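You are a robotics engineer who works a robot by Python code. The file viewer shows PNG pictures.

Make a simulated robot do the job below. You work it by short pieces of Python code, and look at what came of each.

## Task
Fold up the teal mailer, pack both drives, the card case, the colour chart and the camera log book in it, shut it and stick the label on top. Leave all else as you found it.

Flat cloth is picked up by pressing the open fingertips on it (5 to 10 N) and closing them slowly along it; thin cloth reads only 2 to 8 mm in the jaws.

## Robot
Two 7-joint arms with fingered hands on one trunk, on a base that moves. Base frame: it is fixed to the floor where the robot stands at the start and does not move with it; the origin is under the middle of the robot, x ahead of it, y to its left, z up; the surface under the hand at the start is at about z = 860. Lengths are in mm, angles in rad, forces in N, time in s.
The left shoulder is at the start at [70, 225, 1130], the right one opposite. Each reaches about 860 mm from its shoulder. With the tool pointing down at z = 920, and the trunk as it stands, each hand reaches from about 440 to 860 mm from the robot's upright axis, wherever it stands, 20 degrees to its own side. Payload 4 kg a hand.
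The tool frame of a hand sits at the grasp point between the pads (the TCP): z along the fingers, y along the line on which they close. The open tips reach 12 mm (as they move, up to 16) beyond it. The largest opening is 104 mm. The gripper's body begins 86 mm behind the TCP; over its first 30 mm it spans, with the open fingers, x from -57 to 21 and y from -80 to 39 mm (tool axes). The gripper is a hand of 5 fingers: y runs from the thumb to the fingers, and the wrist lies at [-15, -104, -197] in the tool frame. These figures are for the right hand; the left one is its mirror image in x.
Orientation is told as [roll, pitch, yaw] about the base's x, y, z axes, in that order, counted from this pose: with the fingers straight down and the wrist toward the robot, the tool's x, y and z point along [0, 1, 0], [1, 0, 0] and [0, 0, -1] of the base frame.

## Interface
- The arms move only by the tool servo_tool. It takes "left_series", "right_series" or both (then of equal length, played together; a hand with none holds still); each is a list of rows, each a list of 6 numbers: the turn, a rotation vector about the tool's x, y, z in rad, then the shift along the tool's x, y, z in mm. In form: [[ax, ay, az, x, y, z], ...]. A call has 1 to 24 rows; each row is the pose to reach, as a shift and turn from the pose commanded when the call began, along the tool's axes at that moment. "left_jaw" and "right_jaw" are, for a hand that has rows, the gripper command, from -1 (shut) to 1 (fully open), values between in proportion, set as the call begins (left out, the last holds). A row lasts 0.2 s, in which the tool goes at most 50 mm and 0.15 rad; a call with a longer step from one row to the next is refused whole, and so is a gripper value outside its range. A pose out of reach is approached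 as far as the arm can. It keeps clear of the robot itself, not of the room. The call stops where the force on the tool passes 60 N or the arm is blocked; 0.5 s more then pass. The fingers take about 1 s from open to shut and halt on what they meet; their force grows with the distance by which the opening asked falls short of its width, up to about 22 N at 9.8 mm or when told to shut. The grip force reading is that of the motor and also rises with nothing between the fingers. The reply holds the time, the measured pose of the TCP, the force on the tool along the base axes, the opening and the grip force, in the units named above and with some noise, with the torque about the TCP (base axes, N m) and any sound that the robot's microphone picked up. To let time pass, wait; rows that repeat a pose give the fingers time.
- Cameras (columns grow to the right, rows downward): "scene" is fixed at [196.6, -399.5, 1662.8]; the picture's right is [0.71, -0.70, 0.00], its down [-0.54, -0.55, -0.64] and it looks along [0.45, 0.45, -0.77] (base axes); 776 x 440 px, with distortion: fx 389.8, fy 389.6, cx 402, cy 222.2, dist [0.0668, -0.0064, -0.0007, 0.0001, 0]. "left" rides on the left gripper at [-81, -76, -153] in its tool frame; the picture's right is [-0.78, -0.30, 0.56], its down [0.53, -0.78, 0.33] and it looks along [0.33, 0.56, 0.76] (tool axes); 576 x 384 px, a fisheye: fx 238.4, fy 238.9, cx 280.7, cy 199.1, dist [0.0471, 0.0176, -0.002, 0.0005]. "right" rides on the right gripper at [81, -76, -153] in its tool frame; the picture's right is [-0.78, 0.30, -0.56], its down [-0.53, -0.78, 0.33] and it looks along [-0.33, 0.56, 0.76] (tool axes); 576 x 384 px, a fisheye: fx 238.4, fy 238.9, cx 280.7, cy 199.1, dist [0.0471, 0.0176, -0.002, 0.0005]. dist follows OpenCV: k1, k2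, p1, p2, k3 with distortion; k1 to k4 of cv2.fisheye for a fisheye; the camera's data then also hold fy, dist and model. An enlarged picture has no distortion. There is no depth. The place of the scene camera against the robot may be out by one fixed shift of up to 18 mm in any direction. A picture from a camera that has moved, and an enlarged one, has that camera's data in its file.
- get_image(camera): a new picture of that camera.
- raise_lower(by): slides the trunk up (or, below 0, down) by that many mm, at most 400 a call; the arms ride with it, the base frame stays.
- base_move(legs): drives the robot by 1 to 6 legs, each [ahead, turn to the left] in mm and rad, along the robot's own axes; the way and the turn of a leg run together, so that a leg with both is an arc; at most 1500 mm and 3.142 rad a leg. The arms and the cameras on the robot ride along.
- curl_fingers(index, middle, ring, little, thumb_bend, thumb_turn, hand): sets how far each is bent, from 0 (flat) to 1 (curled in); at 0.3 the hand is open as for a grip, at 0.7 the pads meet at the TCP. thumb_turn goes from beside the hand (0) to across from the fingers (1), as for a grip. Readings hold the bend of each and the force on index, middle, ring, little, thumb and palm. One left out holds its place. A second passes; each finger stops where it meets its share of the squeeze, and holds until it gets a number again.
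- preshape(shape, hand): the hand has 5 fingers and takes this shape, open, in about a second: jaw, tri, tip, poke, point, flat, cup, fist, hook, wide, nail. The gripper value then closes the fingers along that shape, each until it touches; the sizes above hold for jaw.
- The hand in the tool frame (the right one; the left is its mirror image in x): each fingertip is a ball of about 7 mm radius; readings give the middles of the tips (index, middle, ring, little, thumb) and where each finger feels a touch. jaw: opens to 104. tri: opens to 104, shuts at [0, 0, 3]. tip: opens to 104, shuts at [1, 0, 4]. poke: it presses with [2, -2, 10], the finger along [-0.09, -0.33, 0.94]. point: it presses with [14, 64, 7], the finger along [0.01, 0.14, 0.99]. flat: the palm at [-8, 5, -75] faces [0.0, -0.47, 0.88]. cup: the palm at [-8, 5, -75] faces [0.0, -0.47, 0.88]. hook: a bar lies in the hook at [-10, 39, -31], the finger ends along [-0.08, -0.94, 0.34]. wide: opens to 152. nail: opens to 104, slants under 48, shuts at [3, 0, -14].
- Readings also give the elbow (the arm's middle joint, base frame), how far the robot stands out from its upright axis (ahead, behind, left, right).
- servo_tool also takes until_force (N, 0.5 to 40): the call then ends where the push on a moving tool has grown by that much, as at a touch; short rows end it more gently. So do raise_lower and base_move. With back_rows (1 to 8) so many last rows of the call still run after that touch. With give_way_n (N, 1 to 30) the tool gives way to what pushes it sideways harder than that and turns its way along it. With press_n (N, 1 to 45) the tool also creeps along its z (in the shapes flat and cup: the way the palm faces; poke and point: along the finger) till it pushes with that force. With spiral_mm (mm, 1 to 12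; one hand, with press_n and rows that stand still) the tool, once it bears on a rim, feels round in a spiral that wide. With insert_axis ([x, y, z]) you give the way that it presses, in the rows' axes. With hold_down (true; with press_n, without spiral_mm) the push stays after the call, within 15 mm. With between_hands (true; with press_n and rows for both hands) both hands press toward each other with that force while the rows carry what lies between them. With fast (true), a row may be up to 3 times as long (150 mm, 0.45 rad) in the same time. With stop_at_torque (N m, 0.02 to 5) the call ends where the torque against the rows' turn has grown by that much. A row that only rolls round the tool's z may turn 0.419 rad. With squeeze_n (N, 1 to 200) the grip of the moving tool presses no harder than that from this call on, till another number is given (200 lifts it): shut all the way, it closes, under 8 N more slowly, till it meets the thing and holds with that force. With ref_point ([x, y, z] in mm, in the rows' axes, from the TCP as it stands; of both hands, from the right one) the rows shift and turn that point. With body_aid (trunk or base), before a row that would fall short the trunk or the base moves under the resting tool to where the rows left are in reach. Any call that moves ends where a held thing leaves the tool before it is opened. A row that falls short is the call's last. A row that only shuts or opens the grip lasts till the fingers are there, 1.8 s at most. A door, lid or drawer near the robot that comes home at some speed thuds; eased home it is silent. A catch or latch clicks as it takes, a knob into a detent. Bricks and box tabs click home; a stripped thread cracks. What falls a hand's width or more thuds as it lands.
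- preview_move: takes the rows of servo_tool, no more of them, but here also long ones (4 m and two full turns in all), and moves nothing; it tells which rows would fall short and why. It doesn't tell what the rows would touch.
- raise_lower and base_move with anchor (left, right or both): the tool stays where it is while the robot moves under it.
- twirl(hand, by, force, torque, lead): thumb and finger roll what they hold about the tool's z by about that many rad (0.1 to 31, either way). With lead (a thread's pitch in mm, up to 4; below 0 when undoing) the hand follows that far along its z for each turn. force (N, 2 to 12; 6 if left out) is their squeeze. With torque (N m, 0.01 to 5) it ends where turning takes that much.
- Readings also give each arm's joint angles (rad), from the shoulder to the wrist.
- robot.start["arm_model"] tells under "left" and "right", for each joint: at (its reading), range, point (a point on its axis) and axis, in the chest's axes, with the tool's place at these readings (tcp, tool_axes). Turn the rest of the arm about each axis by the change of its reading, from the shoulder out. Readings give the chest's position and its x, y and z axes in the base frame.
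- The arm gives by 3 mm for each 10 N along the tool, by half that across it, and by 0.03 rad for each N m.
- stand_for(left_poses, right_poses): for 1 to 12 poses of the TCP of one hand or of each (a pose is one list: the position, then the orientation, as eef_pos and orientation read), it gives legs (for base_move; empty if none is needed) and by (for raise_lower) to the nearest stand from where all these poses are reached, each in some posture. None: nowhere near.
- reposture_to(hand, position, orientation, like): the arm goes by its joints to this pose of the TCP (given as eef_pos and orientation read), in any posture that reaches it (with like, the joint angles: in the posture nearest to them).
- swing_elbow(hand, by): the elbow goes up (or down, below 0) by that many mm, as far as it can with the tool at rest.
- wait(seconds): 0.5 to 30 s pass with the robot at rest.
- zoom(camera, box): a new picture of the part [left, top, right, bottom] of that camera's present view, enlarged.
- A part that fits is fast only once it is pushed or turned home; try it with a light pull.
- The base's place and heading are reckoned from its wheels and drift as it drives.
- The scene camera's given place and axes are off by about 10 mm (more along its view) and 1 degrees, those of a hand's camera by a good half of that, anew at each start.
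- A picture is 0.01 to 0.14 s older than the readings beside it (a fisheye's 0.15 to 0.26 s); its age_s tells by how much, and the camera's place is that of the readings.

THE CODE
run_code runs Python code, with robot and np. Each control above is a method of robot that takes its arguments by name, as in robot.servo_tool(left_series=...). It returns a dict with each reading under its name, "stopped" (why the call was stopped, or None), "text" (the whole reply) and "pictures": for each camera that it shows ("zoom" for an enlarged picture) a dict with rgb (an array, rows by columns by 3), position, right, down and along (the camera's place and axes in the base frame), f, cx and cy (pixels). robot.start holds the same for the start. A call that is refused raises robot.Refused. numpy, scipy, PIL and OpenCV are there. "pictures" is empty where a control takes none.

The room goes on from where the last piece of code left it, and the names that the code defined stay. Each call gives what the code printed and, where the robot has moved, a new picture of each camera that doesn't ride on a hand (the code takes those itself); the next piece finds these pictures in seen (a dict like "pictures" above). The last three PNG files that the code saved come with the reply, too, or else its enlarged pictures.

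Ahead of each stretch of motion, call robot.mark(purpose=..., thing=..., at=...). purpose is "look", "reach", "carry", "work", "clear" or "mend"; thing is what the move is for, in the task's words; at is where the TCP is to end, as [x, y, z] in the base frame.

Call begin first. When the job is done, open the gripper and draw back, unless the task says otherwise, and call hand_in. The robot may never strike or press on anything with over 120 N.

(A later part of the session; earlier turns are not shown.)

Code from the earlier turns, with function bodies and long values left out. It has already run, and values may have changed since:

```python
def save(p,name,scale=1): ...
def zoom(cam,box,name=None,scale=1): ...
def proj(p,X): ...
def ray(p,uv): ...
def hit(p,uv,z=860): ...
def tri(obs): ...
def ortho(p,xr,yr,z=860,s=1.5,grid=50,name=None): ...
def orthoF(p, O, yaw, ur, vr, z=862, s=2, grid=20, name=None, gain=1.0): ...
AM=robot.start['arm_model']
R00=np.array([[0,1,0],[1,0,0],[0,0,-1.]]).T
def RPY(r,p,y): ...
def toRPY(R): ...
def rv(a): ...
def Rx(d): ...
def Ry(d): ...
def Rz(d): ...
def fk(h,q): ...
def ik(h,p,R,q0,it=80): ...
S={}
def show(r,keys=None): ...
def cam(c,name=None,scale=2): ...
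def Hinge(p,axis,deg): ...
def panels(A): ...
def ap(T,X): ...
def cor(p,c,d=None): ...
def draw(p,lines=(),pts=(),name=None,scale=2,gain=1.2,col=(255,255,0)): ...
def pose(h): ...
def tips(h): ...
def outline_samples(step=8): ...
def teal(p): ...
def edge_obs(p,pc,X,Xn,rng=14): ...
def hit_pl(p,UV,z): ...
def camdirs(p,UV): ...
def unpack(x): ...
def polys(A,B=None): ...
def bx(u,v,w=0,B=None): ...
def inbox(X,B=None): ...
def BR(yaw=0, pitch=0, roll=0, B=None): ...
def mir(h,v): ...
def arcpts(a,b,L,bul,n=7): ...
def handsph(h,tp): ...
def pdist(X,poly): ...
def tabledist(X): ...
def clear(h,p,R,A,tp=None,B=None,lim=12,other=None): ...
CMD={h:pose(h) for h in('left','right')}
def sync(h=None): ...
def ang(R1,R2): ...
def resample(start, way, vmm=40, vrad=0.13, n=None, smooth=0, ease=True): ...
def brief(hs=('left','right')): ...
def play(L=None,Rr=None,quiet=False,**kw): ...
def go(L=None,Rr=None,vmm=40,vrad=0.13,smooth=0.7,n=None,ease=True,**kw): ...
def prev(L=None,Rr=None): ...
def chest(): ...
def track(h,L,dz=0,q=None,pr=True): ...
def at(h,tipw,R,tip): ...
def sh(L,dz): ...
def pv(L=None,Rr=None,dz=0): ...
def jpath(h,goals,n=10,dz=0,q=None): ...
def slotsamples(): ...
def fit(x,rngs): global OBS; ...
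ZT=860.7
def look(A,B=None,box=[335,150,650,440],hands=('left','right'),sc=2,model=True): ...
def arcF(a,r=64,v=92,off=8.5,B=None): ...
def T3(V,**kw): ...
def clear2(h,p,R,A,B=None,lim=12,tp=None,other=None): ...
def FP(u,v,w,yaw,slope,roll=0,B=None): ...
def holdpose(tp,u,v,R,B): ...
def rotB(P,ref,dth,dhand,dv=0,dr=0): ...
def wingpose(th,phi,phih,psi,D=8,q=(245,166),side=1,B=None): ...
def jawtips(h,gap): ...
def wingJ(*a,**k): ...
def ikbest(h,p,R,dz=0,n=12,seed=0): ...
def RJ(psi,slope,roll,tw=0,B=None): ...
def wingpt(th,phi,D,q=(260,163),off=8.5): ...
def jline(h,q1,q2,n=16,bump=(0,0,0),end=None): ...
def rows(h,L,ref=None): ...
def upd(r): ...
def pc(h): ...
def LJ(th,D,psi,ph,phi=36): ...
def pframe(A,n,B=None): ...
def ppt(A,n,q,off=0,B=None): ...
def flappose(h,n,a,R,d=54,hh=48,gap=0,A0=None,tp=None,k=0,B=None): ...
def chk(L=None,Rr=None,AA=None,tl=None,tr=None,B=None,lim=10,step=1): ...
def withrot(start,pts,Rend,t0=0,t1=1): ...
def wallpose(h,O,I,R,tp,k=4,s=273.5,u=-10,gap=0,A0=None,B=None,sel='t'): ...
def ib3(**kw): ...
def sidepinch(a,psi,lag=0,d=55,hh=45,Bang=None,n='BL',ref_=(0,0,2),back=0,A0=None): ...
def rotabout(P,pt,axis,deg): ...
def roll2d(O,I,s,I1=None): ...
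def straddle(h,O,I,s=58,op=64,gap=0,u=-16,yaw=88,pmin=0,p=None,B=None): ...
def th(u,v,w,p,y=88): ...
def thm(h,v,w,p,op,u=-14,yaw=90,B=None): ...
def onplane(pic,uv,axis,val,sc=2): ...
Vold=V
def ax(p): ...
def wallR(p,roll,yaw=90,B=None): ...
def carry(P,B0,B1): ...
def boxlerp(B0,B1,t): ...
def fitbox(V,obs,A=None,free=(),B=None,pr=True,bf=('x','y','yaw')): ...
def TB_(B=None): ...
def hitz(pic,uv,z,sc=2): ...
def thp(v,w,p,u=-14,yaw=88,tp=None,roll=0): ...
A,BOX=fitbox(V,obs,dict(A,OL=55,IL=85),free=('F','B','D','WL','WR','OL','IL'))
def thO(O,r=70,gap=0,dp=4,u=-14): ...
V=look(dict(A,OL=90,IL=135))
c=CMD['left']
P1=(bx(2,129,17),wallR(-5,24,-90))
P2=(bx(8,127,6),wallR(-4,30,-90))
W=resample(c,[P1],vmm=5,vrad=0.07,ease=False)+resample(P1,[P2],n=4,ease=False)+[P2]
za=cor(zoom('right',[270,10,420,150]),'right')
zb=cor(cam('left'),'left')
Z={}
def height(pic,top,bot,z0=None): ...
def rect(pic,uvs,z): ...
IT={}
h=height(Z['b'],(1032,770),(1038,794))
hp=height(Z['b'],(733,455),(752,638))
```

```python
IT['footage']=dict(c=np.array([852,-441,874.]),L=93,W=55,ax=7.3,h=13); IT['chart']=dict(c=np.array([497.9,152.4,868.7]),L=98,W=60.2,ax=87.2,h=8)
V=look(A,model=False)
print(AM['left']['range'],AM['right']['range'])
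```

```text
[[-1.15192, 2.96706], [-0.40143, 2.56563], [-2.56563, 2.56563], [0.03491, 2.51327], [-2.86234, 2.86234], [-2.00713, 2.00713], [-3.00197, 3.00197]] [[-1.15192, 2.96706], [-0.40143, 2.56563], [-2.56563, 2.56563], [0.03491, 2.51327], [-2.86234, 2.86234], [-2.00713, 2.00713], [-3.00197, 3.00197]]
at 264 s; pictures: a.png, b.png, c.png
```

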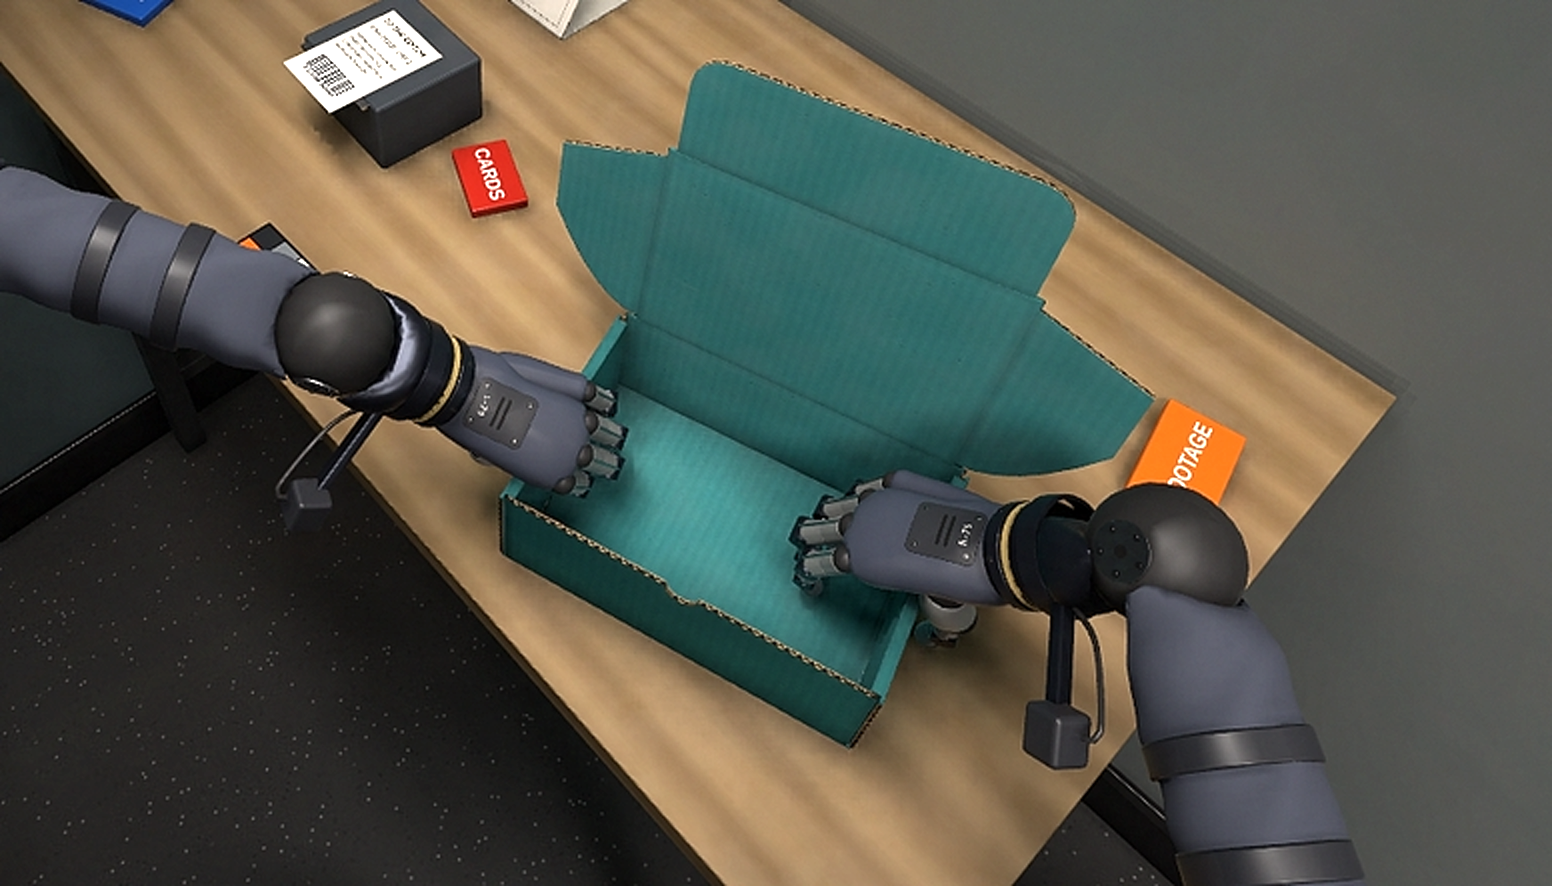

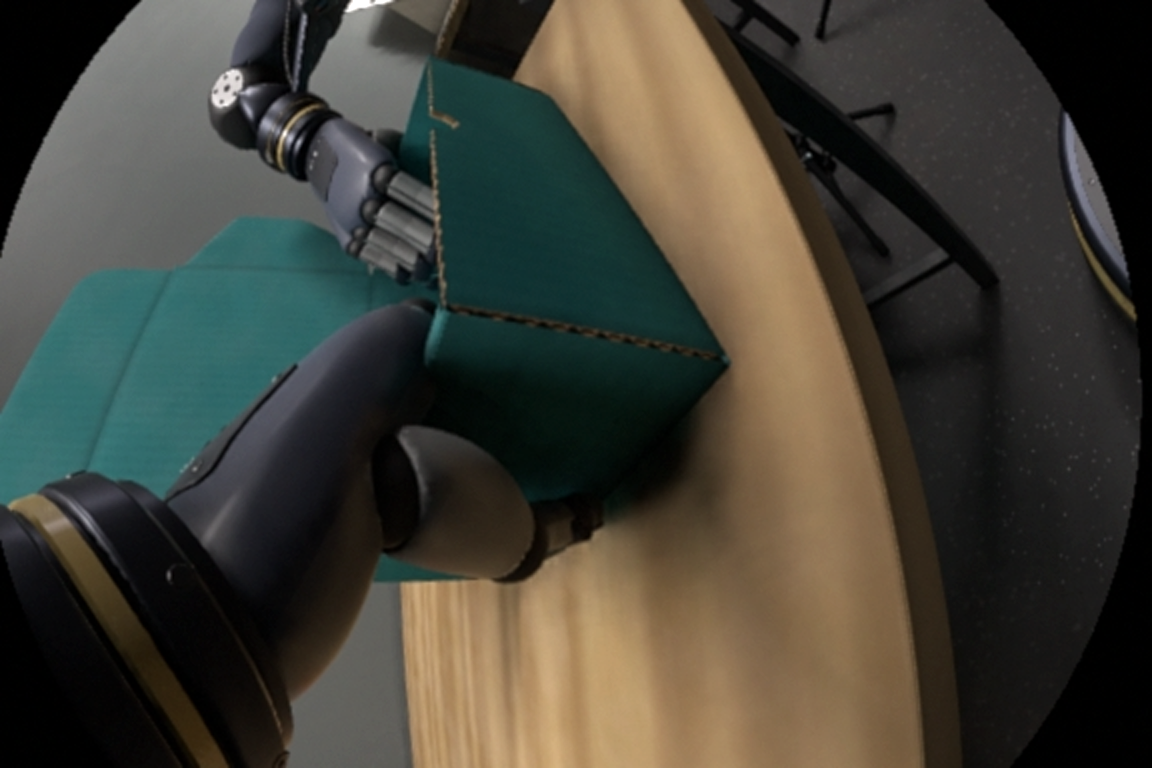

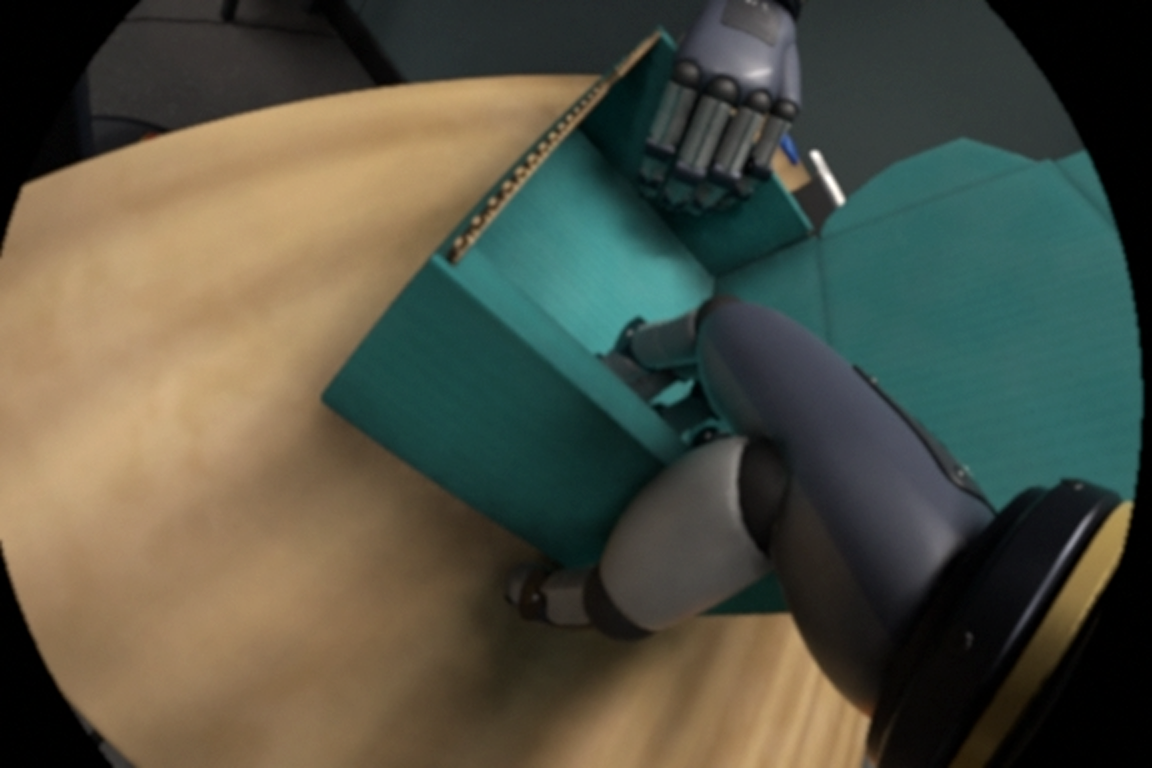

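```python
obs=[('scene',(851,748),'base',(-84,-127)),('scene',(500,552),'base',(-84,127)),('scene',(500,496),'OL',(-84.7,211)),('scene',(877,696),'F',(-168,-123)),('scene',(624,316),'OL',(84.7,211)),
('scene',(672,151),'D',(330,117)),('scene',(1045,298),'D',(330,-117)),('scene',(565,141),'WL',(298,191)),('scene',(1155,397),'WR',(298,-191)),
('left',(728,364),'base',(-84,127)),('left',(443,310),'OL',(-84.7,211)),('left',(432,58),'OR',(-84.7,-211)),('left',(250,219),'WR',(298,-191)),
('right',(322,399),'base',(-84,-127)),('right',(453,260),'F',(-168,-123)),('right',(662,28),'OL',(-84.7,211)),('right',(965,137),'WL',(298,191)),('right',(818,236),'B',(168,123))]
A,BOX=fitbox(V,obs,A,free=('B','D','WL','WR'))
eu=bx(1,0,0)-bx(0,0,0); ev=bx(0,1,0)-bx(0,0,0); brief()
def WR_o(yaw,pitch=0,roll=0): return Rz(yaw)@Ry(pitch)@Rx(roll)@R00
def reach(h,P,st,q0=None,pr=True,nm=''):
    c=np.array([st[0],st[1],1130+st[3]]); Rc=Rz(st[2]); lo,hi=np.array(AM[h]['range']).T; best=None
    seeds=[q0] if q0 is not None else [np.array([0.7,0.6,-0.7,1.5,a,b,c_]) for a in(-1,0,1) for b in(-0.7,0.7) for c_ in(-1.5,0,1.5)]
    for s_ in seeds:
        q,e1,e2,pts=ik(h,Rc.T@(P[0]-c),Rc.T@P[1],s_,80); m=np.minimum(q-lo,hi-q).min(); sc=e1+300*e2-m
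        if best is None or sc<best[0]: best=(sc,q,e1,e2,m,pts@Rc.T+c)
    _,q,e1,e2,m,pts=best
    if pr: print(nm,h[0],'q',q.round(2),'e %.0f %.2f m %.2f'%(e1,e2,m),'elbow',pts[3].round(),'wrist',pts[5].round())
    return q,pts,e1+300*e2
B2=dict(BOX,x=628,y=-195,yaw=-10,roll=0)
for st in ((230,-125,-10,0),(230,-125,-10,80),(245,-110,-10,100)):
    print(st)
    reach('left',(IT['log']['c']+[0,0,5],WR_o(-14,-12)),st,nm='log')
    reach('left',(IT['log']['c']+[0,0,5],WR_o(-14,0)),st,nm='log0')
    reach('left',(IT['backup']['c']+[0,0,5],WR_o(16,0)),st,nm='backup')
    reach('right',(IT['footage']['c'],WR_o(97,0)),st,nm='foot')
    reach('right',(bx(0,-42,25,B2),BR(90,0,0,B2)),st,nm='place')
    reach('left',(bx(0,42,25,B2),BR(-90,0,0,B2)),st,nm='place')
    reach('left',(bx(0,42,130,B2),BR(-90,0,0,B2)),st,nm='above')
```

```text
{'x': 574.9, 'y': -244.3, 'yaw': 14.4, 'z': 861.7, 'roll': 0.0} {'F': 91.5, 'B': 87.0, 'D': -2.4, 'WL': -3.6, 'BL': 90.0, 'BR': 90.0, 'FR': 90.0, 'OR': 90.0, 'IR': 180.0, 'WR': 1.2, 'FL': 90.0, 'OL': 90.0, 'IL': 180.0} [0.4 2.5 2.6 2.1 1.6 2.8 2.  1.7 2.5 0.8 1.9 0.2 8.4 2.  2.3 2.3 0.9 1.1]
L p [ 539.6 -127.2  878.1] box [ -5.  122.2  16.4] err [-2.4  0.8 10.4] 0.02 F [-6.2, 8.0, 17.7] gap 8.8 ff [2.8, 0.1, 0.0, 0.1, 14.5, 15.3]
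R p [ 606.6 -344.5  873. ] box [   5.7 -105.    11.3] err [-0.8  3.7 13.5] 0.032 F [4.0, -0.2, 21.8] gap 58.9 ff [20.3, 0.9, 0.0, 0.0, 1.2, 0.0]
(230, -125, -10, 0)
log l q [ 0.7   1.07  0.4   0.53  1.15 -1.3  -1.16] e 0 0.00 m 0.50 elbow [ 498.  354. 1026.] wrist [ 696.  593. 1044.]
log0 l q [ 1.11  1.09 -0.05  0.26  1.03 -1.31 -1.16] e 0 0.00 m 0.23 elbow [ 533.  346. 1080.] wrist [ 734.  583. 1070.]
backup l q [-0.4   0.81  1.23  1.56  0.98 -1.49 -0.35] e 0 0.00 m 0.52 elbow [306. 346. 931.] wrist [ 512.  531. 1073.]
foot r q [ 1.45  0.24 -1.33  0.28 -1.18  1.68  1.32] e 8 0.01 m 0.24 elbow [ 567. -475. 1095.] wrist [ 870. -541. 1073.]
place r q [ 1.03  0.69 -1.09  2.07  1.47 -1.25 -0.34] e 0 0.00 m 0.44 elbow [ 454. -594. 1002.] wrist [ 617. -342. 1084.]
place l q [ 1.15  0.73 -1.23  2.07  1.52 -1.14 -0.33] e 0 0.00 m 0.44 elbow [ 608.  247. 1031.] wrist [ 668.  -53. 1084.]
above l q [ 1.39  0.71 -1.16  2.07  1.74 -1.26 -0.24] e 0 0.00 m 0.45 elbow [ 628.  239. 1091.] wrist [ 668.  -53. 1189.]
(230, -125, -10, 80)
log l q [ 0.89  1.05  0.31  0.12  1.16 -1.14 -1.47] e 2 0.00 m 0.09 elbow [ 522.  345. 1125.] wrist [ 695.  591. 1044.]
log0 l q [ 0.91  1.05 -0.01  0.25  1.18 -1.18 -1.23] e 10 0.01 m 0.21 elbow [ 528.  341. 1124.] wrist [ 727.  574. 1074.]
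backup l q [-0.37  0.7   1.14  1.49  0.94 -1.33 -0.44] e 0 0.00 m 0.68 elbow [300. 322. 984.] wrist [ 512.  531. 1073.]
foot r q [ 1.36  0.16 -1.53  0.1  -0.99  1.59  1.16] e 17 0.02 m 0.07 elbow [ 570. -448. 1141.] wrist [ 861. -537. 1075.]
place r q [ 0.8   0.66 -1.05  2.    1.31 -1.21 -0.47] e 0 0.00 m 0.51 elbow [ 425. -579. 1027.] wrist [ 617. -342. 1084.]
place l q [ 0.96  0.72 -1.25  2.    1.38 -1.06 -0.44] e 0 0.00 m 0.51 elbow [ 588.  246. 1066.] wrist [ 668.  -53. 1084.]
above l q [ 1.21  0.73 -1.22  2.08  1.57 -1.17 -0.31] e 0 0.00 m 0.43 elbow [ 614.  246. 1125.] wrist [ 668.  -53. 1189.]
(245, -110, -10, 100)
log l q [ 0.5   0.96  0.54  0.51  1.2  -1.19 -1.29] e 0 0.00 m 0.48 elbow [ 500.  354. 1080.] wrist [ 696.  593. 1044.]
log0 l q [ 0.72  1.01  0.19  0.37  1.12 -1.19 -1.19] e 0 0.00 m 0.34 elbow [ 528.  355. 1115.] wrist [ 734.  583. 1070.]
backup l q [-0.4   0.63  1.14  1.55  0.93 -1.31 -0.45] e 0 0.00 m 0.70 elbow [299. 320. 990.] wrist [ 512.  531. 1073.]
foot r q [ 1.32  0.17 -1.42  0.07 -1.1   1.6   1.11] e 14 0.01 m 0.04 elbow [ 582. -437. 1151.] wrist [ 866. -538. 1075.]
place r q [ 0.7   0.7  -1.01  2.03  1.28 -1.19 -0.52] e 0 0.00 m 0.49 elbow [ 415. -572. 1037.] wrist [ 617. -342. 1084.]
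place l q [ 0.92  0.67 -1.28  2.    1.29 -1.04 -0.39] e 0 0.00 m 0.51 elbow [ 601.  250. 1071.] wrist [ 668.  -53. 1084.]
above l q [ 1.17  0.69 -1.25  2.1   1.49 -1.14 -0.25] e 0 0.00 m 0.41 elbow [ 631.  250. 1133.] wrist [ 668.  -53. 1189.]
at 264 s; pictures: none, as the robot has not moved
```

```python
B2=dict(BOX,x=637,y=-136,yaw=-5,roll=0)
def grasp(h,it,z,dx=5,roll=0,yaw=None,dy=0):
    # top pinch across the narrow way; TCP dx mm toward the index side of the thing's middle
    if yaw is None: yaw=(it['ax']-90+90)%180-90
    R=WR_o(yaw,0,roll); c=np.array([it['c'][0],it['c'][1],z]); sg=-1 if h=='left' else 1
    xh=R[:,0].copy(); xh[2]=0; xh/=np.linalg.norm(xh)
    return (c+xh*sg*dx+R[:,1]*dy,R)
PR1=(bx(0,-120.3,24),wallR(0,3))
W_r1=resample(CMD['right'],[(pose('right')[0]+[0,0,3],pose('right')[1]),PR1],vmm=12,ease=False,smooth=0.3); print(len(W_r1))
pL=pose('left')
W_l1=resample(CMD['left'],[(pL[0]+[0,0,2],pL[1])],n=2,ease=False); W_l1+=resample(W_l1[-1],[(pL[0]+[0,0,88],wallR(-4,20,-88))],vmm=28,ease=False)
Pc=grasp('left',IT['chart'],ZT+70)
W_l2=resample(W_l1[-1],withrot(W_l1[-1],[(W_l1[-1][0]*0.6+Pc[0]*0.4)+[0,0,40],Pc[0]+[0,-10,25],Pc[0]],Pc[1],0,0.9),vmm=40,smooth=0.7)
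n=len(W_l2); ts=(1-np.cos(np.linspace(0,np.pi,n+1)[1:]))/2
W_r2=[carry(PR1,BOX,boxlerp(BOX,B2,t)) for t in ts]
print(n); chk(L=W_l1,tl=jawtips('left',45),lim=6)
for i in range(n):
    c_=clear2('left',*W_l2[i],A,B=boxlerp(BOX,B2,ts[i]),tp=jawtips('left',85),lim=20)
    if c_: print(i,c_)
pv(W_l1+W_l2,W_r1[-1:]*len(W_l1)+W_r2); track('left',W_l2[::3])
```

```text
4
12
0 [('L', [-4.0, 121.0, 12.0], {'base': ('iT', 0), 'FL': ('palm', -2), 'OL': ('palm', -7), 'SL': ('palm', -7), 'IL': ('palm', -6), 'table': ('tT', 1)})]
1 [('L', [-5.0, 122.0, 18.0], {'FL': ('palm', 2), 'OL': ('palm', 0), 'SL': ('palm', -4), 'IL': ('palm', -4)})]
every row is in reach
  q [ 1.47  0.87 -1.39  1.92 -1.57  0.9   2.64] e 0 0.00 margin 0.36 elbow [ 296.  466. 1113.] wrist [ 469.  210. 1149.]
  q [ 1.32  1.02 -1.14  1.97 -1.69  1.05  2.94] e 0 0.00 margin 0.06 elbow [ 254.  497. 1093.] wrist [ 452.  269. 1169.]
  q [ 0.75  0.82 -0.33  1.97 -2.    1.52  2.96] e 4 0.09 margin 0.04 elbow [240. 463. 977.] wrist [ 443.  324. 1166.]
  q [ 0.62  0.48  0.13  1.9  -2.43  1.89  2.96] e 0 0.00 margin 0.04 elbow [255. 381. 906.] wrist [ 443.  377. 1153.]
at 264 s; pictures: scene
```

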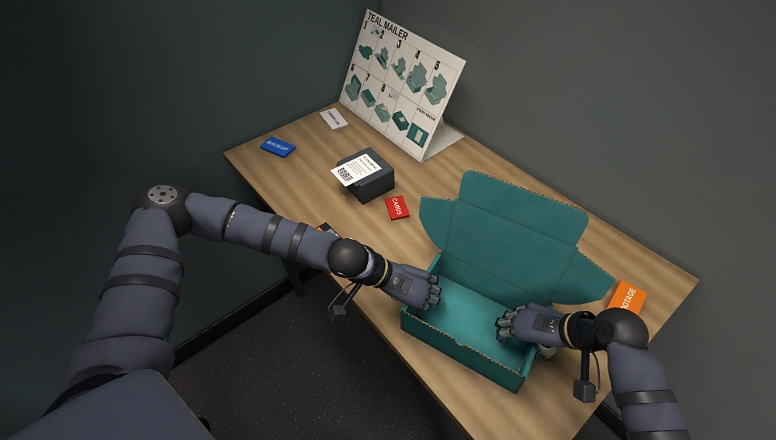

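```python
Pg=grasp('left',IT['chart'],ZT+12)
seq=[W_l1[-1]]+W_l2[1::2]+[Pg]
print(prev(seq,None))
q=np.array([0.62,0.48,0.13,1.9,-2.43,1.89,2.96]); st0=(35.7,-311.2,np.degrees(0.193),0)
for dz in(0,100):
    st=st0[:3]+(dz,)
    reach('left',Pg,st,q0=q,nm='chartA'); reach('left',Pg,st,nm='chartbest')
    reach('left',grasp('left',IT['cards'],ZT+12),st,q0=q,nm='cardsA')
    reach('left',(bx(0,42,14,B2),BR(-90,0,0,B2)),st,q0=np.array(S['left_joint angles']),nm='placeA')
    reach('left',(bx(0,-40,14,B2),BR(-90,0,0,B2)),st,q0=np.array(S['left_joint angles']),nm='placeA2')
```

```text
every row is in reach
left fingertips at the last pose, as now bent (base frame): [[508.0, 142.0, 869.0], [511.0, 156.0, 870.0], [513.0, 173.0, 873.0], [515.0, 188.0, 884.0], [488.0, 146.0, 869.0]]
chartA l q [ 0.41  0.52  0.16  1.85 -2.45  1.67  2.96] e 0 0.00 m 0.04 elbow [158. 112. 876.] wrist [ 394.  167. 1070.]
chartbest l q [ 0.98  1.29 -1.06  1.85  1.2  -0.94  0.35] e 0 0.00 m 0.66 elbow [  94.  248. 1078.] wrist [ 394.  167. 1070.]
cardsA l q [ 1.34  0.58 -1.22  0.77 -1.48  1.05  2.47] e 0 0.00 m 0.53 elbow [ 305.  138. 1072.] wrist [ 614.  170. 1070.]
placeA l q [ 1.45  0.3  -1.48  0.73 -1.04  1.44  1.66] e 0 0.00 m 0.57 elbow [ 359.   61. 1092.] wrist [ 665.    8. 1073.]
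placeA2 l q [ 1.45  0.23 -1.51  0.85 -1.05  1.32  1.82] e 0 0.00 m 0.63 elbow [ 368.   39. 1092.] wrist [ 658.  -73. 1073.]
chartA l q [ 0.24  0.46  0.15  1.74 -2.5   1.41  2.87] e 0 0.00 m 0.13 elbow [119.  88. 949.] wrist [ 394.  168. 1070.]
chartbest l q [ 1.16  1.24 -1.56  1.74  1.06 -0.62  0.48] e 0 0.00 m 0.77 elbow [ 114.  245. 1180.] wrist [ 394.  167. 1070.]
cardsA l q [ 1.2   0.47 -1.18  0.56 -1.44  0.93  2.27] e 0 0.00 m 0.52 elbow [ 315.  108. 1128.] wrist [ 614.  170. 1070.]
placeA l q [ 1.28  0.19 -1.42  0.51 -1.14  1.39  1.48] e 0 0.00 m 0.47 elbow [ 362.   26. 1139.] wrist [ 665.    8. 1073.]
placeA2 l q [ 1.27  0.15 -1.46  0.68 -1.15  1.26  1.66] e 0 0.00 m 0.55 elbow [ 365.   11. 1136.] wrist [ 658.  -73. 1073.]
at 264 s; pictures: scene
```

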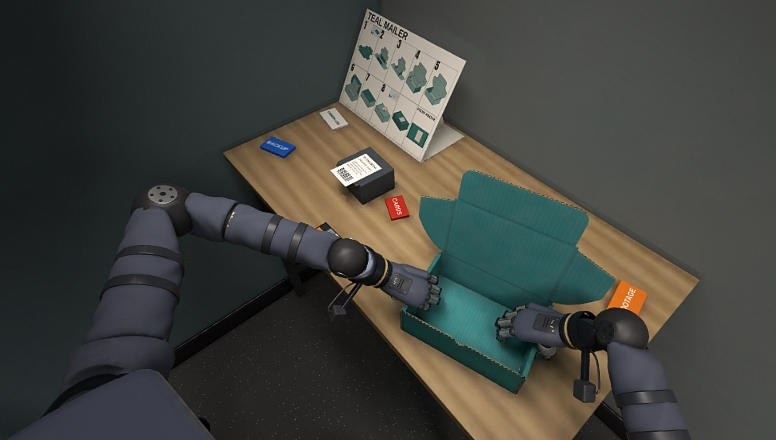

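```python
robot.mark(purpose='work',thing='mailer: grip the right wall to slide it square for packing',at=PR1[0].round().tolist())
play(Rr=W_r1+[PR1],right_jaw=-1,squeeze_n=16)
robot.mark(purpose='clear',thing='mailer: left wall',at=W_l1[-1][0].round().tolist())
play(L=W_l1,left_jaw=46/52-1,squeeze_n=200,quiet=True)
robot.mark(purpose='reach',thing='colour chart (the right hand slides the mailer square)',at=Pc[0].round().tolist())
play(W_l2,W_r2,left_jaw=84/52-1)
BOX.update(B2); eu=bx(1,0,0)-bx(0,0,0); ev=bx(0,1,0)-bx(0,0,0)
print(S['left_joint angles'],S['left_elbow'])
V=look(A)
```

```text
>> left_touch: [[-4.5, 5.3, 3.1], [11.3, 5.9, 2.3], [26.8, 7.4, -0.7], [42.3, 8.8, -11.6], [-2.0, -4.3, 3.3]] | right_touch: [-, -, -, -, [-1.3, -19.5, 1.8]] | right joints allow a turn about the tool's z of: [3.491, -2.269] | stopped in row 5 (right hand): the held thing left the tool; the commanded pose is now the measured one
STOPPED: stopped in row 5 (right hand): the held thing left the tool; the commanded pose is now the measured one
R p [ 606.4 -353.1  878.9] box [   3.4 -113.3   17.2] err [0. 0. 0.] 0.0 F [1.3, -4.9, 0.7] gap 39.3 ff [0.0, 0.0, 0.0, 0.0, 5.1, 0.1]
  >> right_touch: [[6.0, 5.4, 3.2], [-11.4, 4.1, 3.0], [-27.8, 3.2, -0.6], -, [-0.5, -3.7, 1.9]] | left joints allow a turn about the tool's z of: [5.76, -0.175]
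  >> right_touch: [[5.8, 5.1, 3.1], [-10.6, 3.4, 2.9], [-26.9, 3.4, 1.0], -, [0.9, -4.1, 1.8]] | left joints allow a turn about the tool's z of: [6.283, -0.175] | right joints allow a turn about the tool's z of: [3.665, -1.571]
L p [500.3 146.3 935.4] box [ 25.1 396.8  73.7] err [ 2.6 -1.1  4.7] 0.021 F [-0.1, -0.7, -0.7] gap 82.1 ff [0.0, 0.1, 0.0, 0.0, 0.0, 0.0]
R p [ 625.6 -253.7  885.8] box [ 46.7 -21.8  24.1] err [-0.9  2.1  0.1] 0.007 F [-0.4, 0.5, -0.9] gap 8.5 ff [9.1, 4.5, 0.9, 0.3, 14.4, 0.1]
[0.557, 0.538, 0.157, 1.847, -2.419, 1.822, 3.004] [191.4, 121.2, 906.9]
at 274 s; pictures: scene, a.png, b.png, c.png
```

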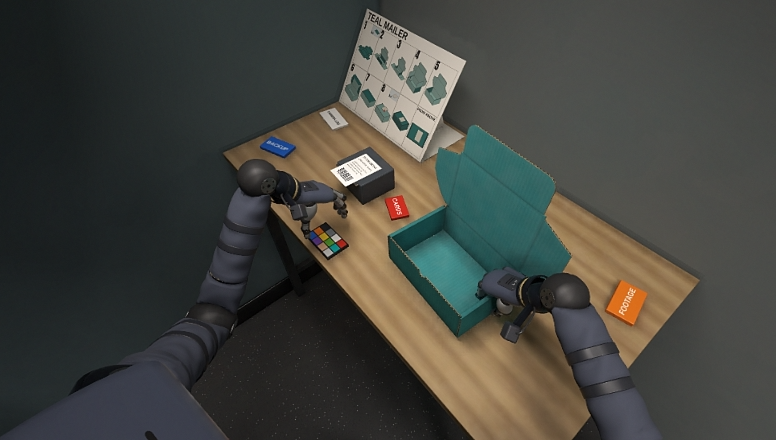

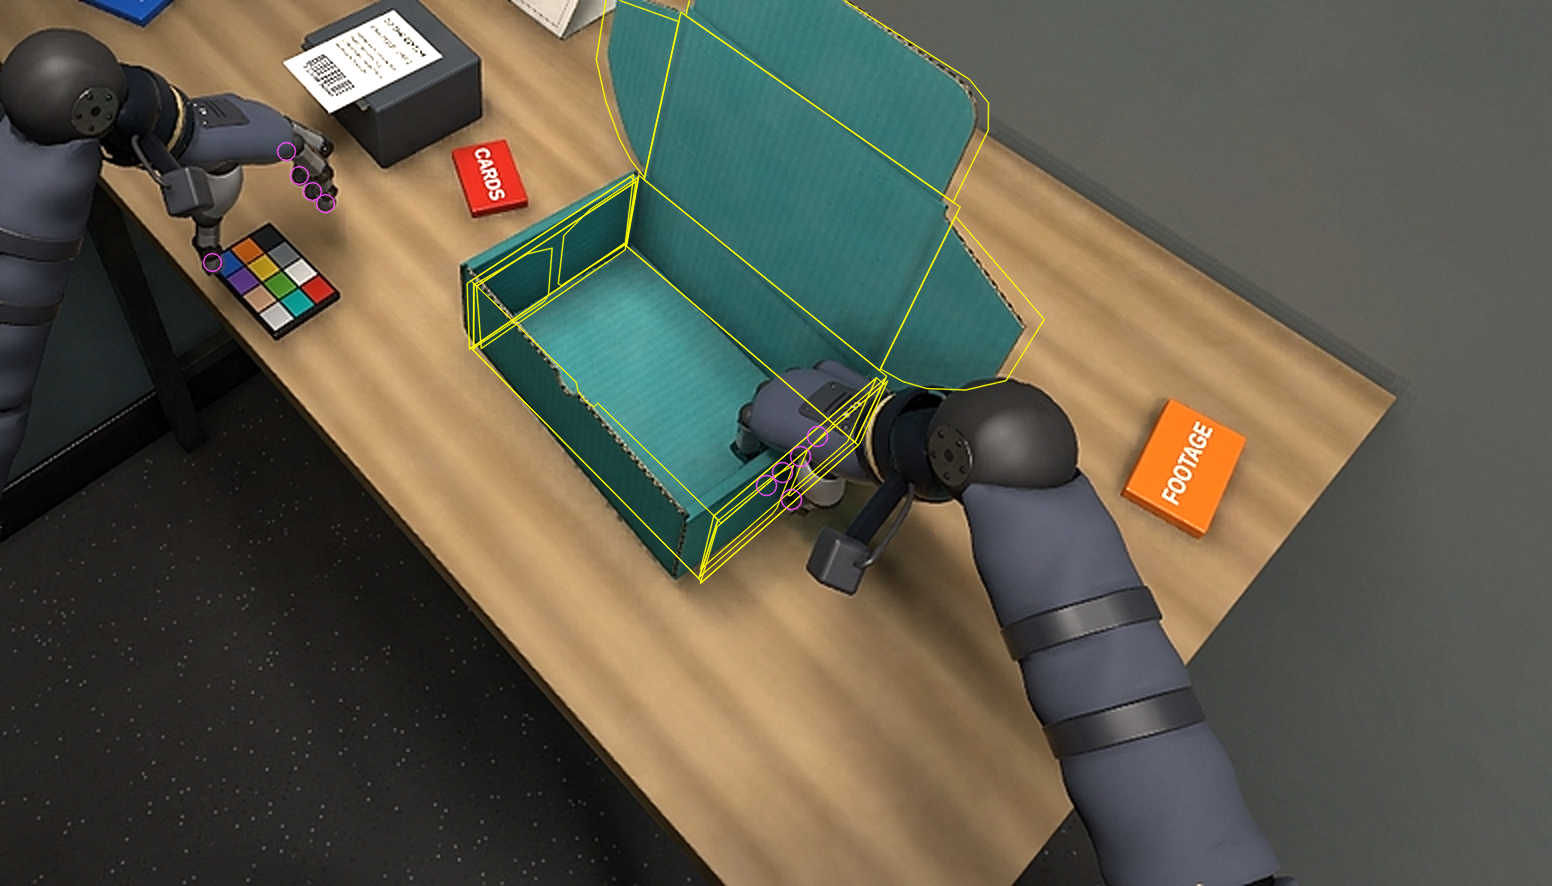

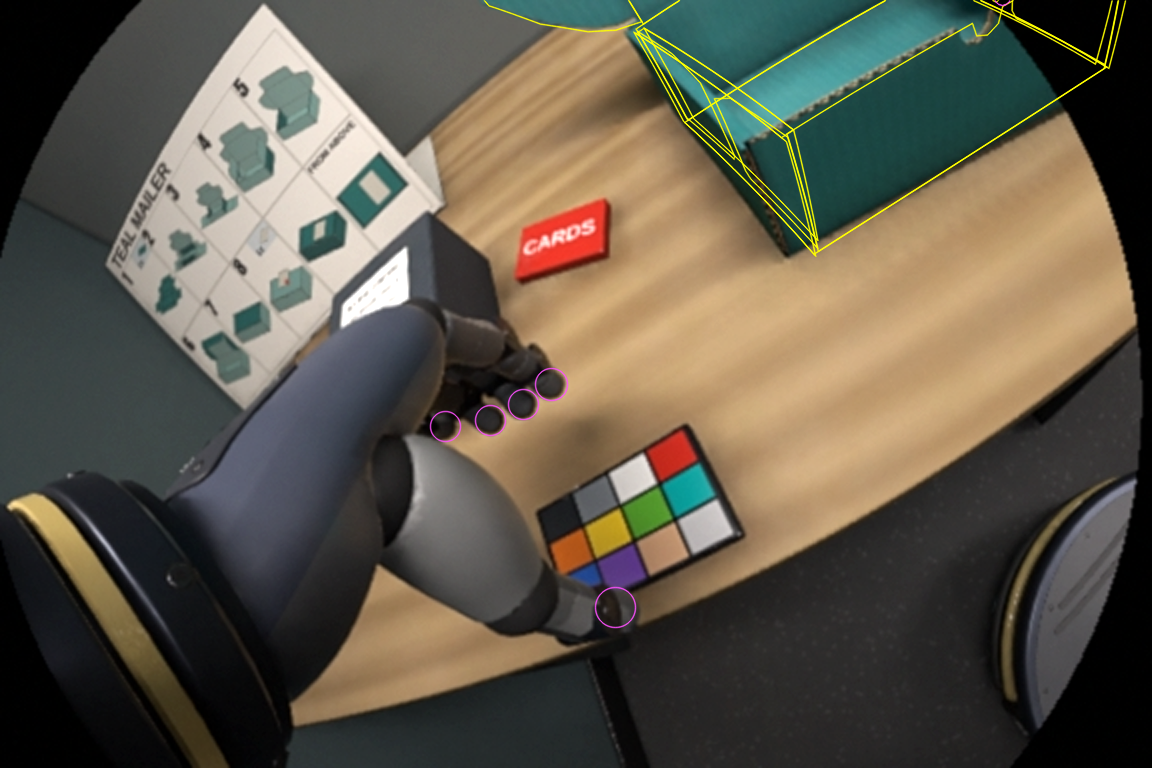

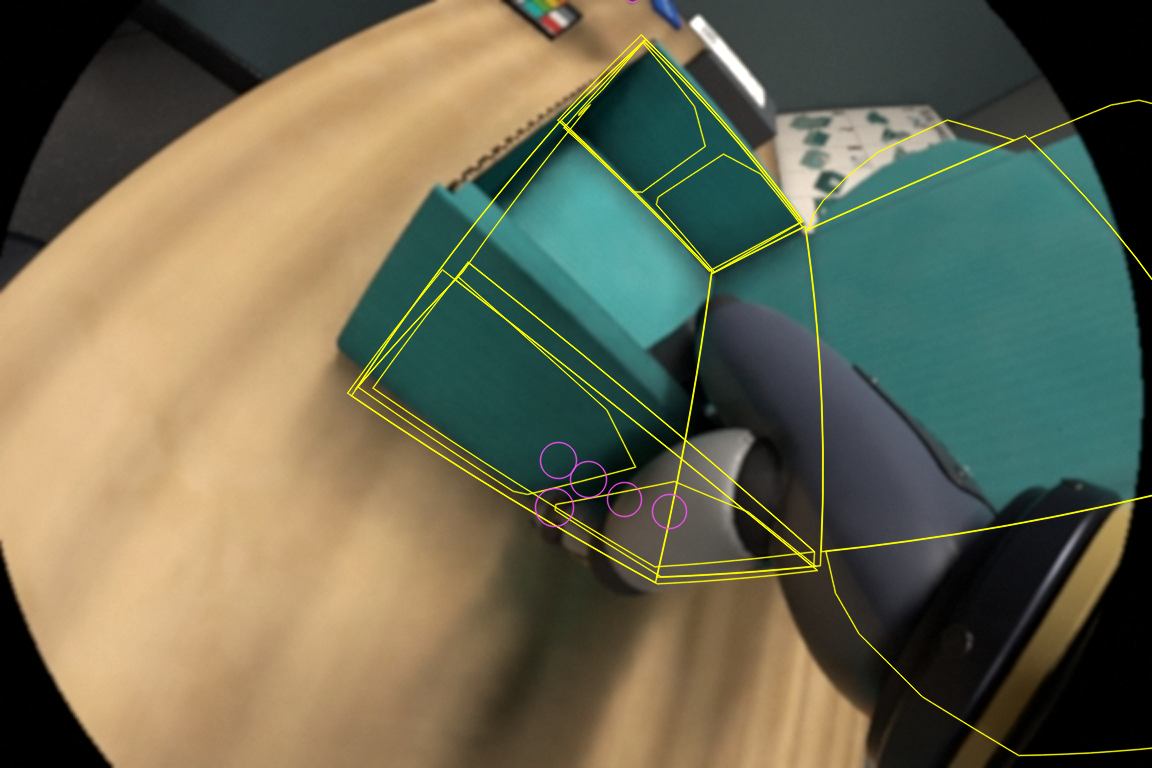

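```python
za=cor(zoom('left',[255,195,385,315]),'left'); draw(za,[],[],'a.png',2,gain=1.5)
zb=cor(zoom('left',[235,75,331,165]),'left'); draw(zb,[],[],'b.png',2,gain=1.3)
zc=cor(zoom('scene',[290,210,370,270]),'scene'); draw(zc,[],[],'c.png',2,gain=1.5)
```

```text
at 274 s; pictures: a.png, b.png, c.png
```

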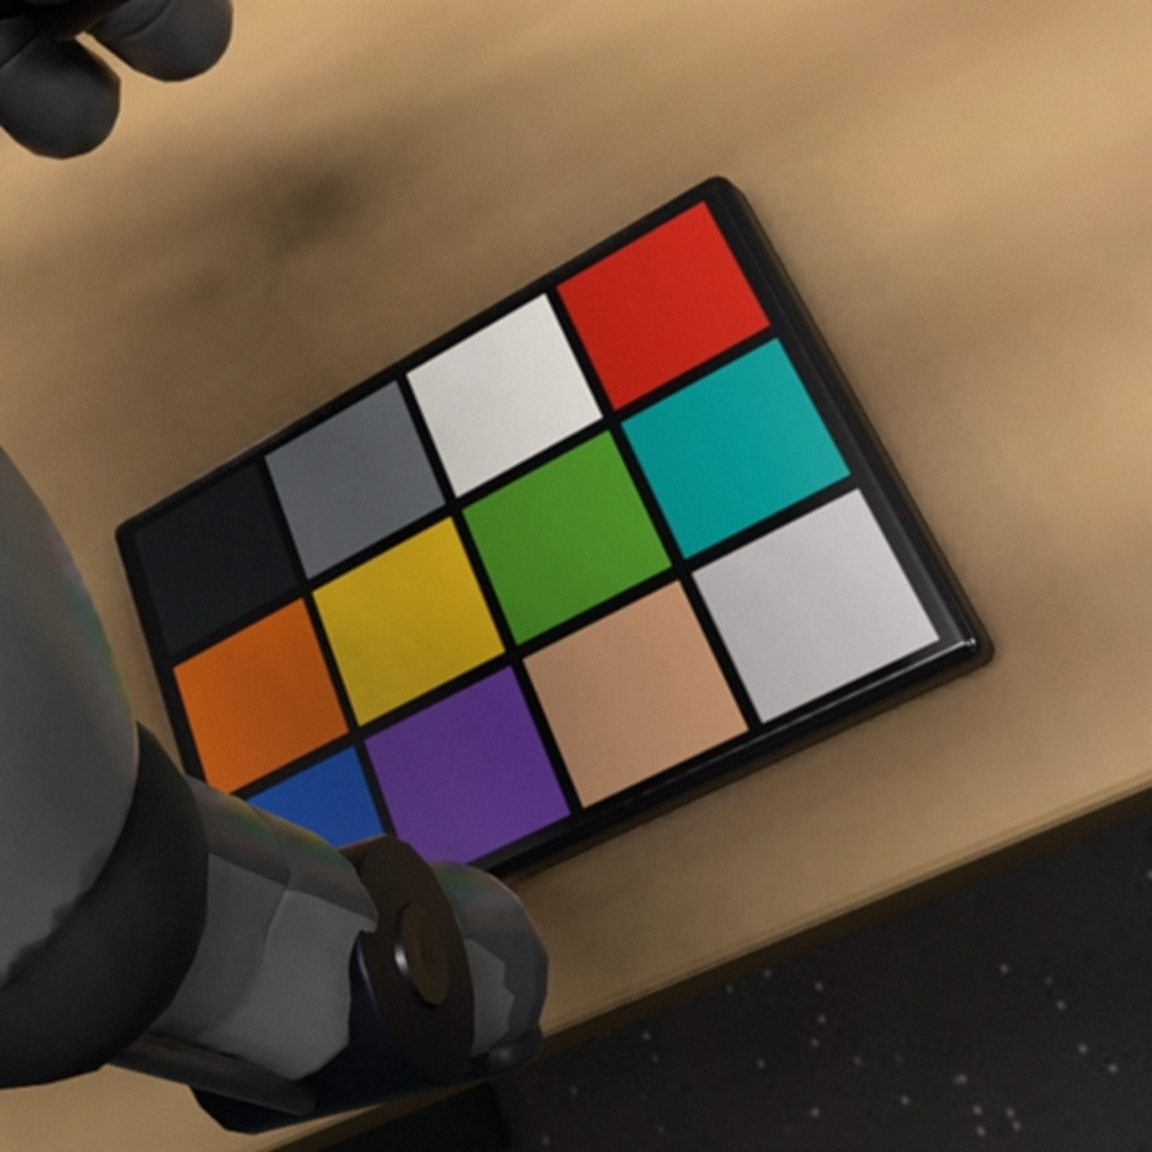

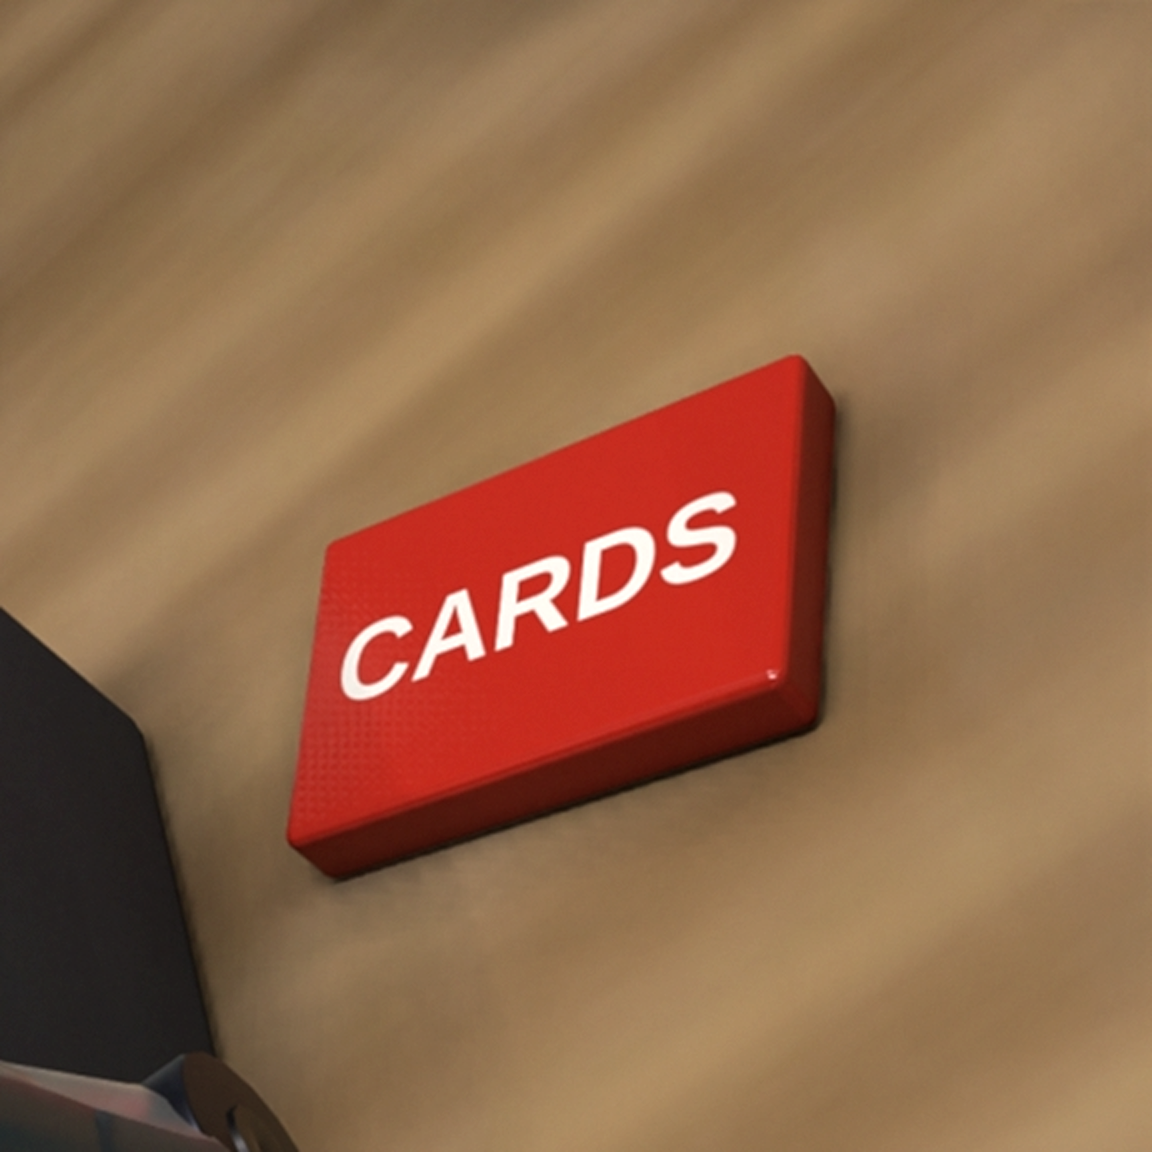

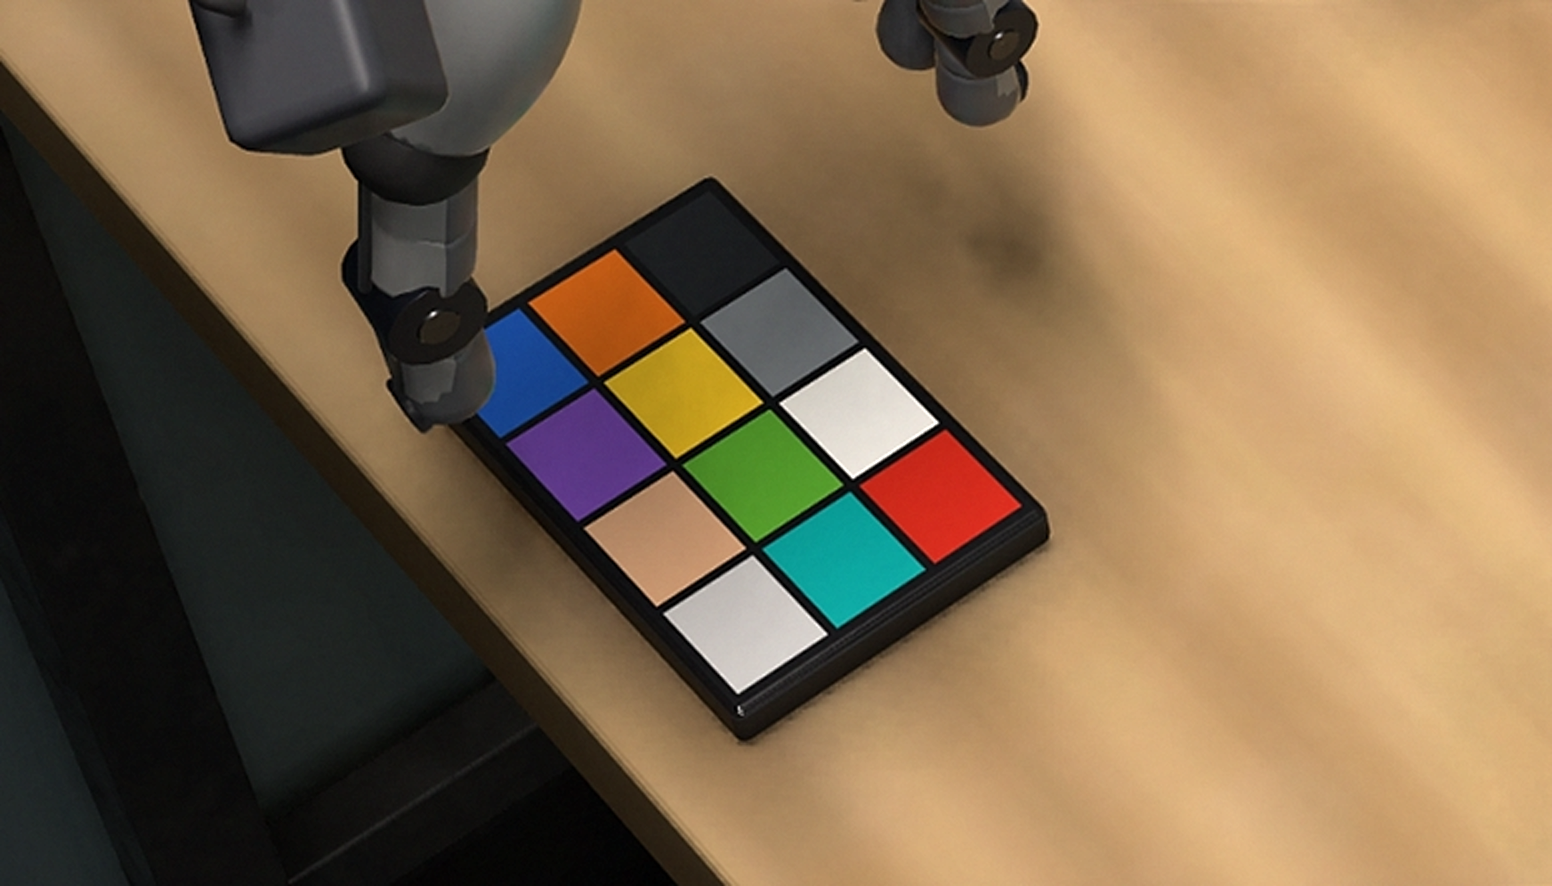

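```python
for uv in [(705,201),(938,638),(483,583),(174,668),(720,172),(975,650),(112,530)]: print(uv,hitz(za,uv,ZT+8).round(1))
for uv in [(1021,505),(739,693),(727,437),(528,303)]: print(uv,hitz(zc,uv,ZT+8).round(1))
print(tri([(za,np.array((705,201))/2-.25),(zc,np.array((1021,505))/2-.25)]),tri([(za,np.array((938,638))/2-.25),(zc,np.array((739,693))/2-.25)]))
print('h chart',height(zc,(740,712),(746,746)))
print('h cards',height(zb,(283,840),(333,886)),height(zb,(800,350),(840,402)))
print(rect(zb,[(326,543),(801,351),(781,682),(284,843)],ZT+12))
print(S['left_fingertips'],S['left_orientation'])
```

```text
(705, 201) [523.3 107.1 868.7]
(938, 638) [465.5 110.4 868.7]
(483, 583) [496.4 155.4 868.7]
(174, 668) [508.4 201.2 868.7]
(720, 172) [525.4 103.6 868.7]
(975, 650) [462.7 107.7 868.7]
(112, 530) [530.6 203.3 868.7]
(1021, 505) [524.1 106.1 868.7]
(739, 693) [467.  108.9 868.7]
(727, 437) [498.2 152.2 868.7]
(528, 303) [492.  199.5 868.7]
(array([524.69, 107.46, 866.43]), [0.36197447419913137, 0.3619744741990404]) (array([466.84, 110.51, 866.47]), [0.9364406205905742, 0.9364406205906173])
h chart 9.45199512046031
h cards 11.211174453003878 10.129937800059679
{'c': array([696.8, 109.6, 872.7]), 'L': np.float64(74.0), 'W': np.float64(49.0), 'ax': np.float64(60.1), 'skew': np.float64(0.5)}
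[[-6.0, 48.8, 4.2], [10.6, 48.8, 4.2], [27.8, 49.4, 0.2], [42.7, 49.7, -15.2], [0.1, -49.7, 3.2]] [-0.016, 0.013, -0.054]
at 274 s; pictures: none, as the robot has not moved
```

```python
IT['chart'].update(c=np.array([497,154,868.7]),W=63); IT['cards'].update(c=np.array([697.5,109,872.7]),h=12,ax=60)
Pg=grasp('left',IT['chart'],ZT+19); Pg2=grasp('left',IT['chart'],ZT+8)
cr=CMD['right']
robot.mark(purpose='reach',thing='colour chart',at=(Pg[0]-[0,0,6]).round().tolist())
WL_=resample(CMD['left'],[Pg],vmm=22,ease=False); WR_=resample(cr,[(cr[0]-[0,0,7],cr[1])],n=len(WL_),ease=False)
play(WL_,WR_)
r=play(L=resample(Pg,[Pg2],vmm=3,ease=False),until_force=3)
print(tips('left').round(1),S['left_orientation'])
```

```text
>> right_touch: [[6.1, 4.7, 2.6], [-10.5, 4.6, 2.7], -, -, [1.3, -5.2, 1.2]] | left joints allow a turn about the tool's z of: [6.283, -0.175] | right joints allow a turn about the tool's z of: [3.665, -1.571]
L p [497.4 146.7 885.9] box [-163.7  269.5   24.2] err [ 0.6 -2.3  6.2] 0.022 F [0.1, -0.1, 0.7] gap 82.1 ff [0.0, 0.0, 0.0, 0.0, 0.0, 0.1]
R p [ 624.4 -254.8  878. ] box [  -2.2 -119.4   16.3] err [-2.1  1.  -0.7] 0.009 F [-0.1, -0.1, -0.6] gap 8.5 ff [9.8, 4.3, 0.3, 0.0, 14.5, 0.0]
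  >> right_touch: [[6.8, 5.3, 2.8], [-10.6, 3.9, 2.7], [-26.8, 1.8, 1.1], -, [1.1, -5.2, 2.1]] | left joints allow a turn about the tool's z of: [6.283, -0.175]
L p [498.8 146.1 874.5] box [-162.3  269.    12.8] err [ 2.  -2.9  5.8] 0.022 F [0.4, -0.1, -0.3] gap 82.1 ff [0.1, 0.1, 0.0, 0.0, 0.0, 0.0]
[[547.1 137.5 869.7]
 [548.  154.  869.4]
 [549.6 171.2 873.2]
 [550.9 186.3 888.3]
 [449.1 148.8 872. ]] [-0.016, 0.014, -0.053]
at 276 s; pictures: scene
```

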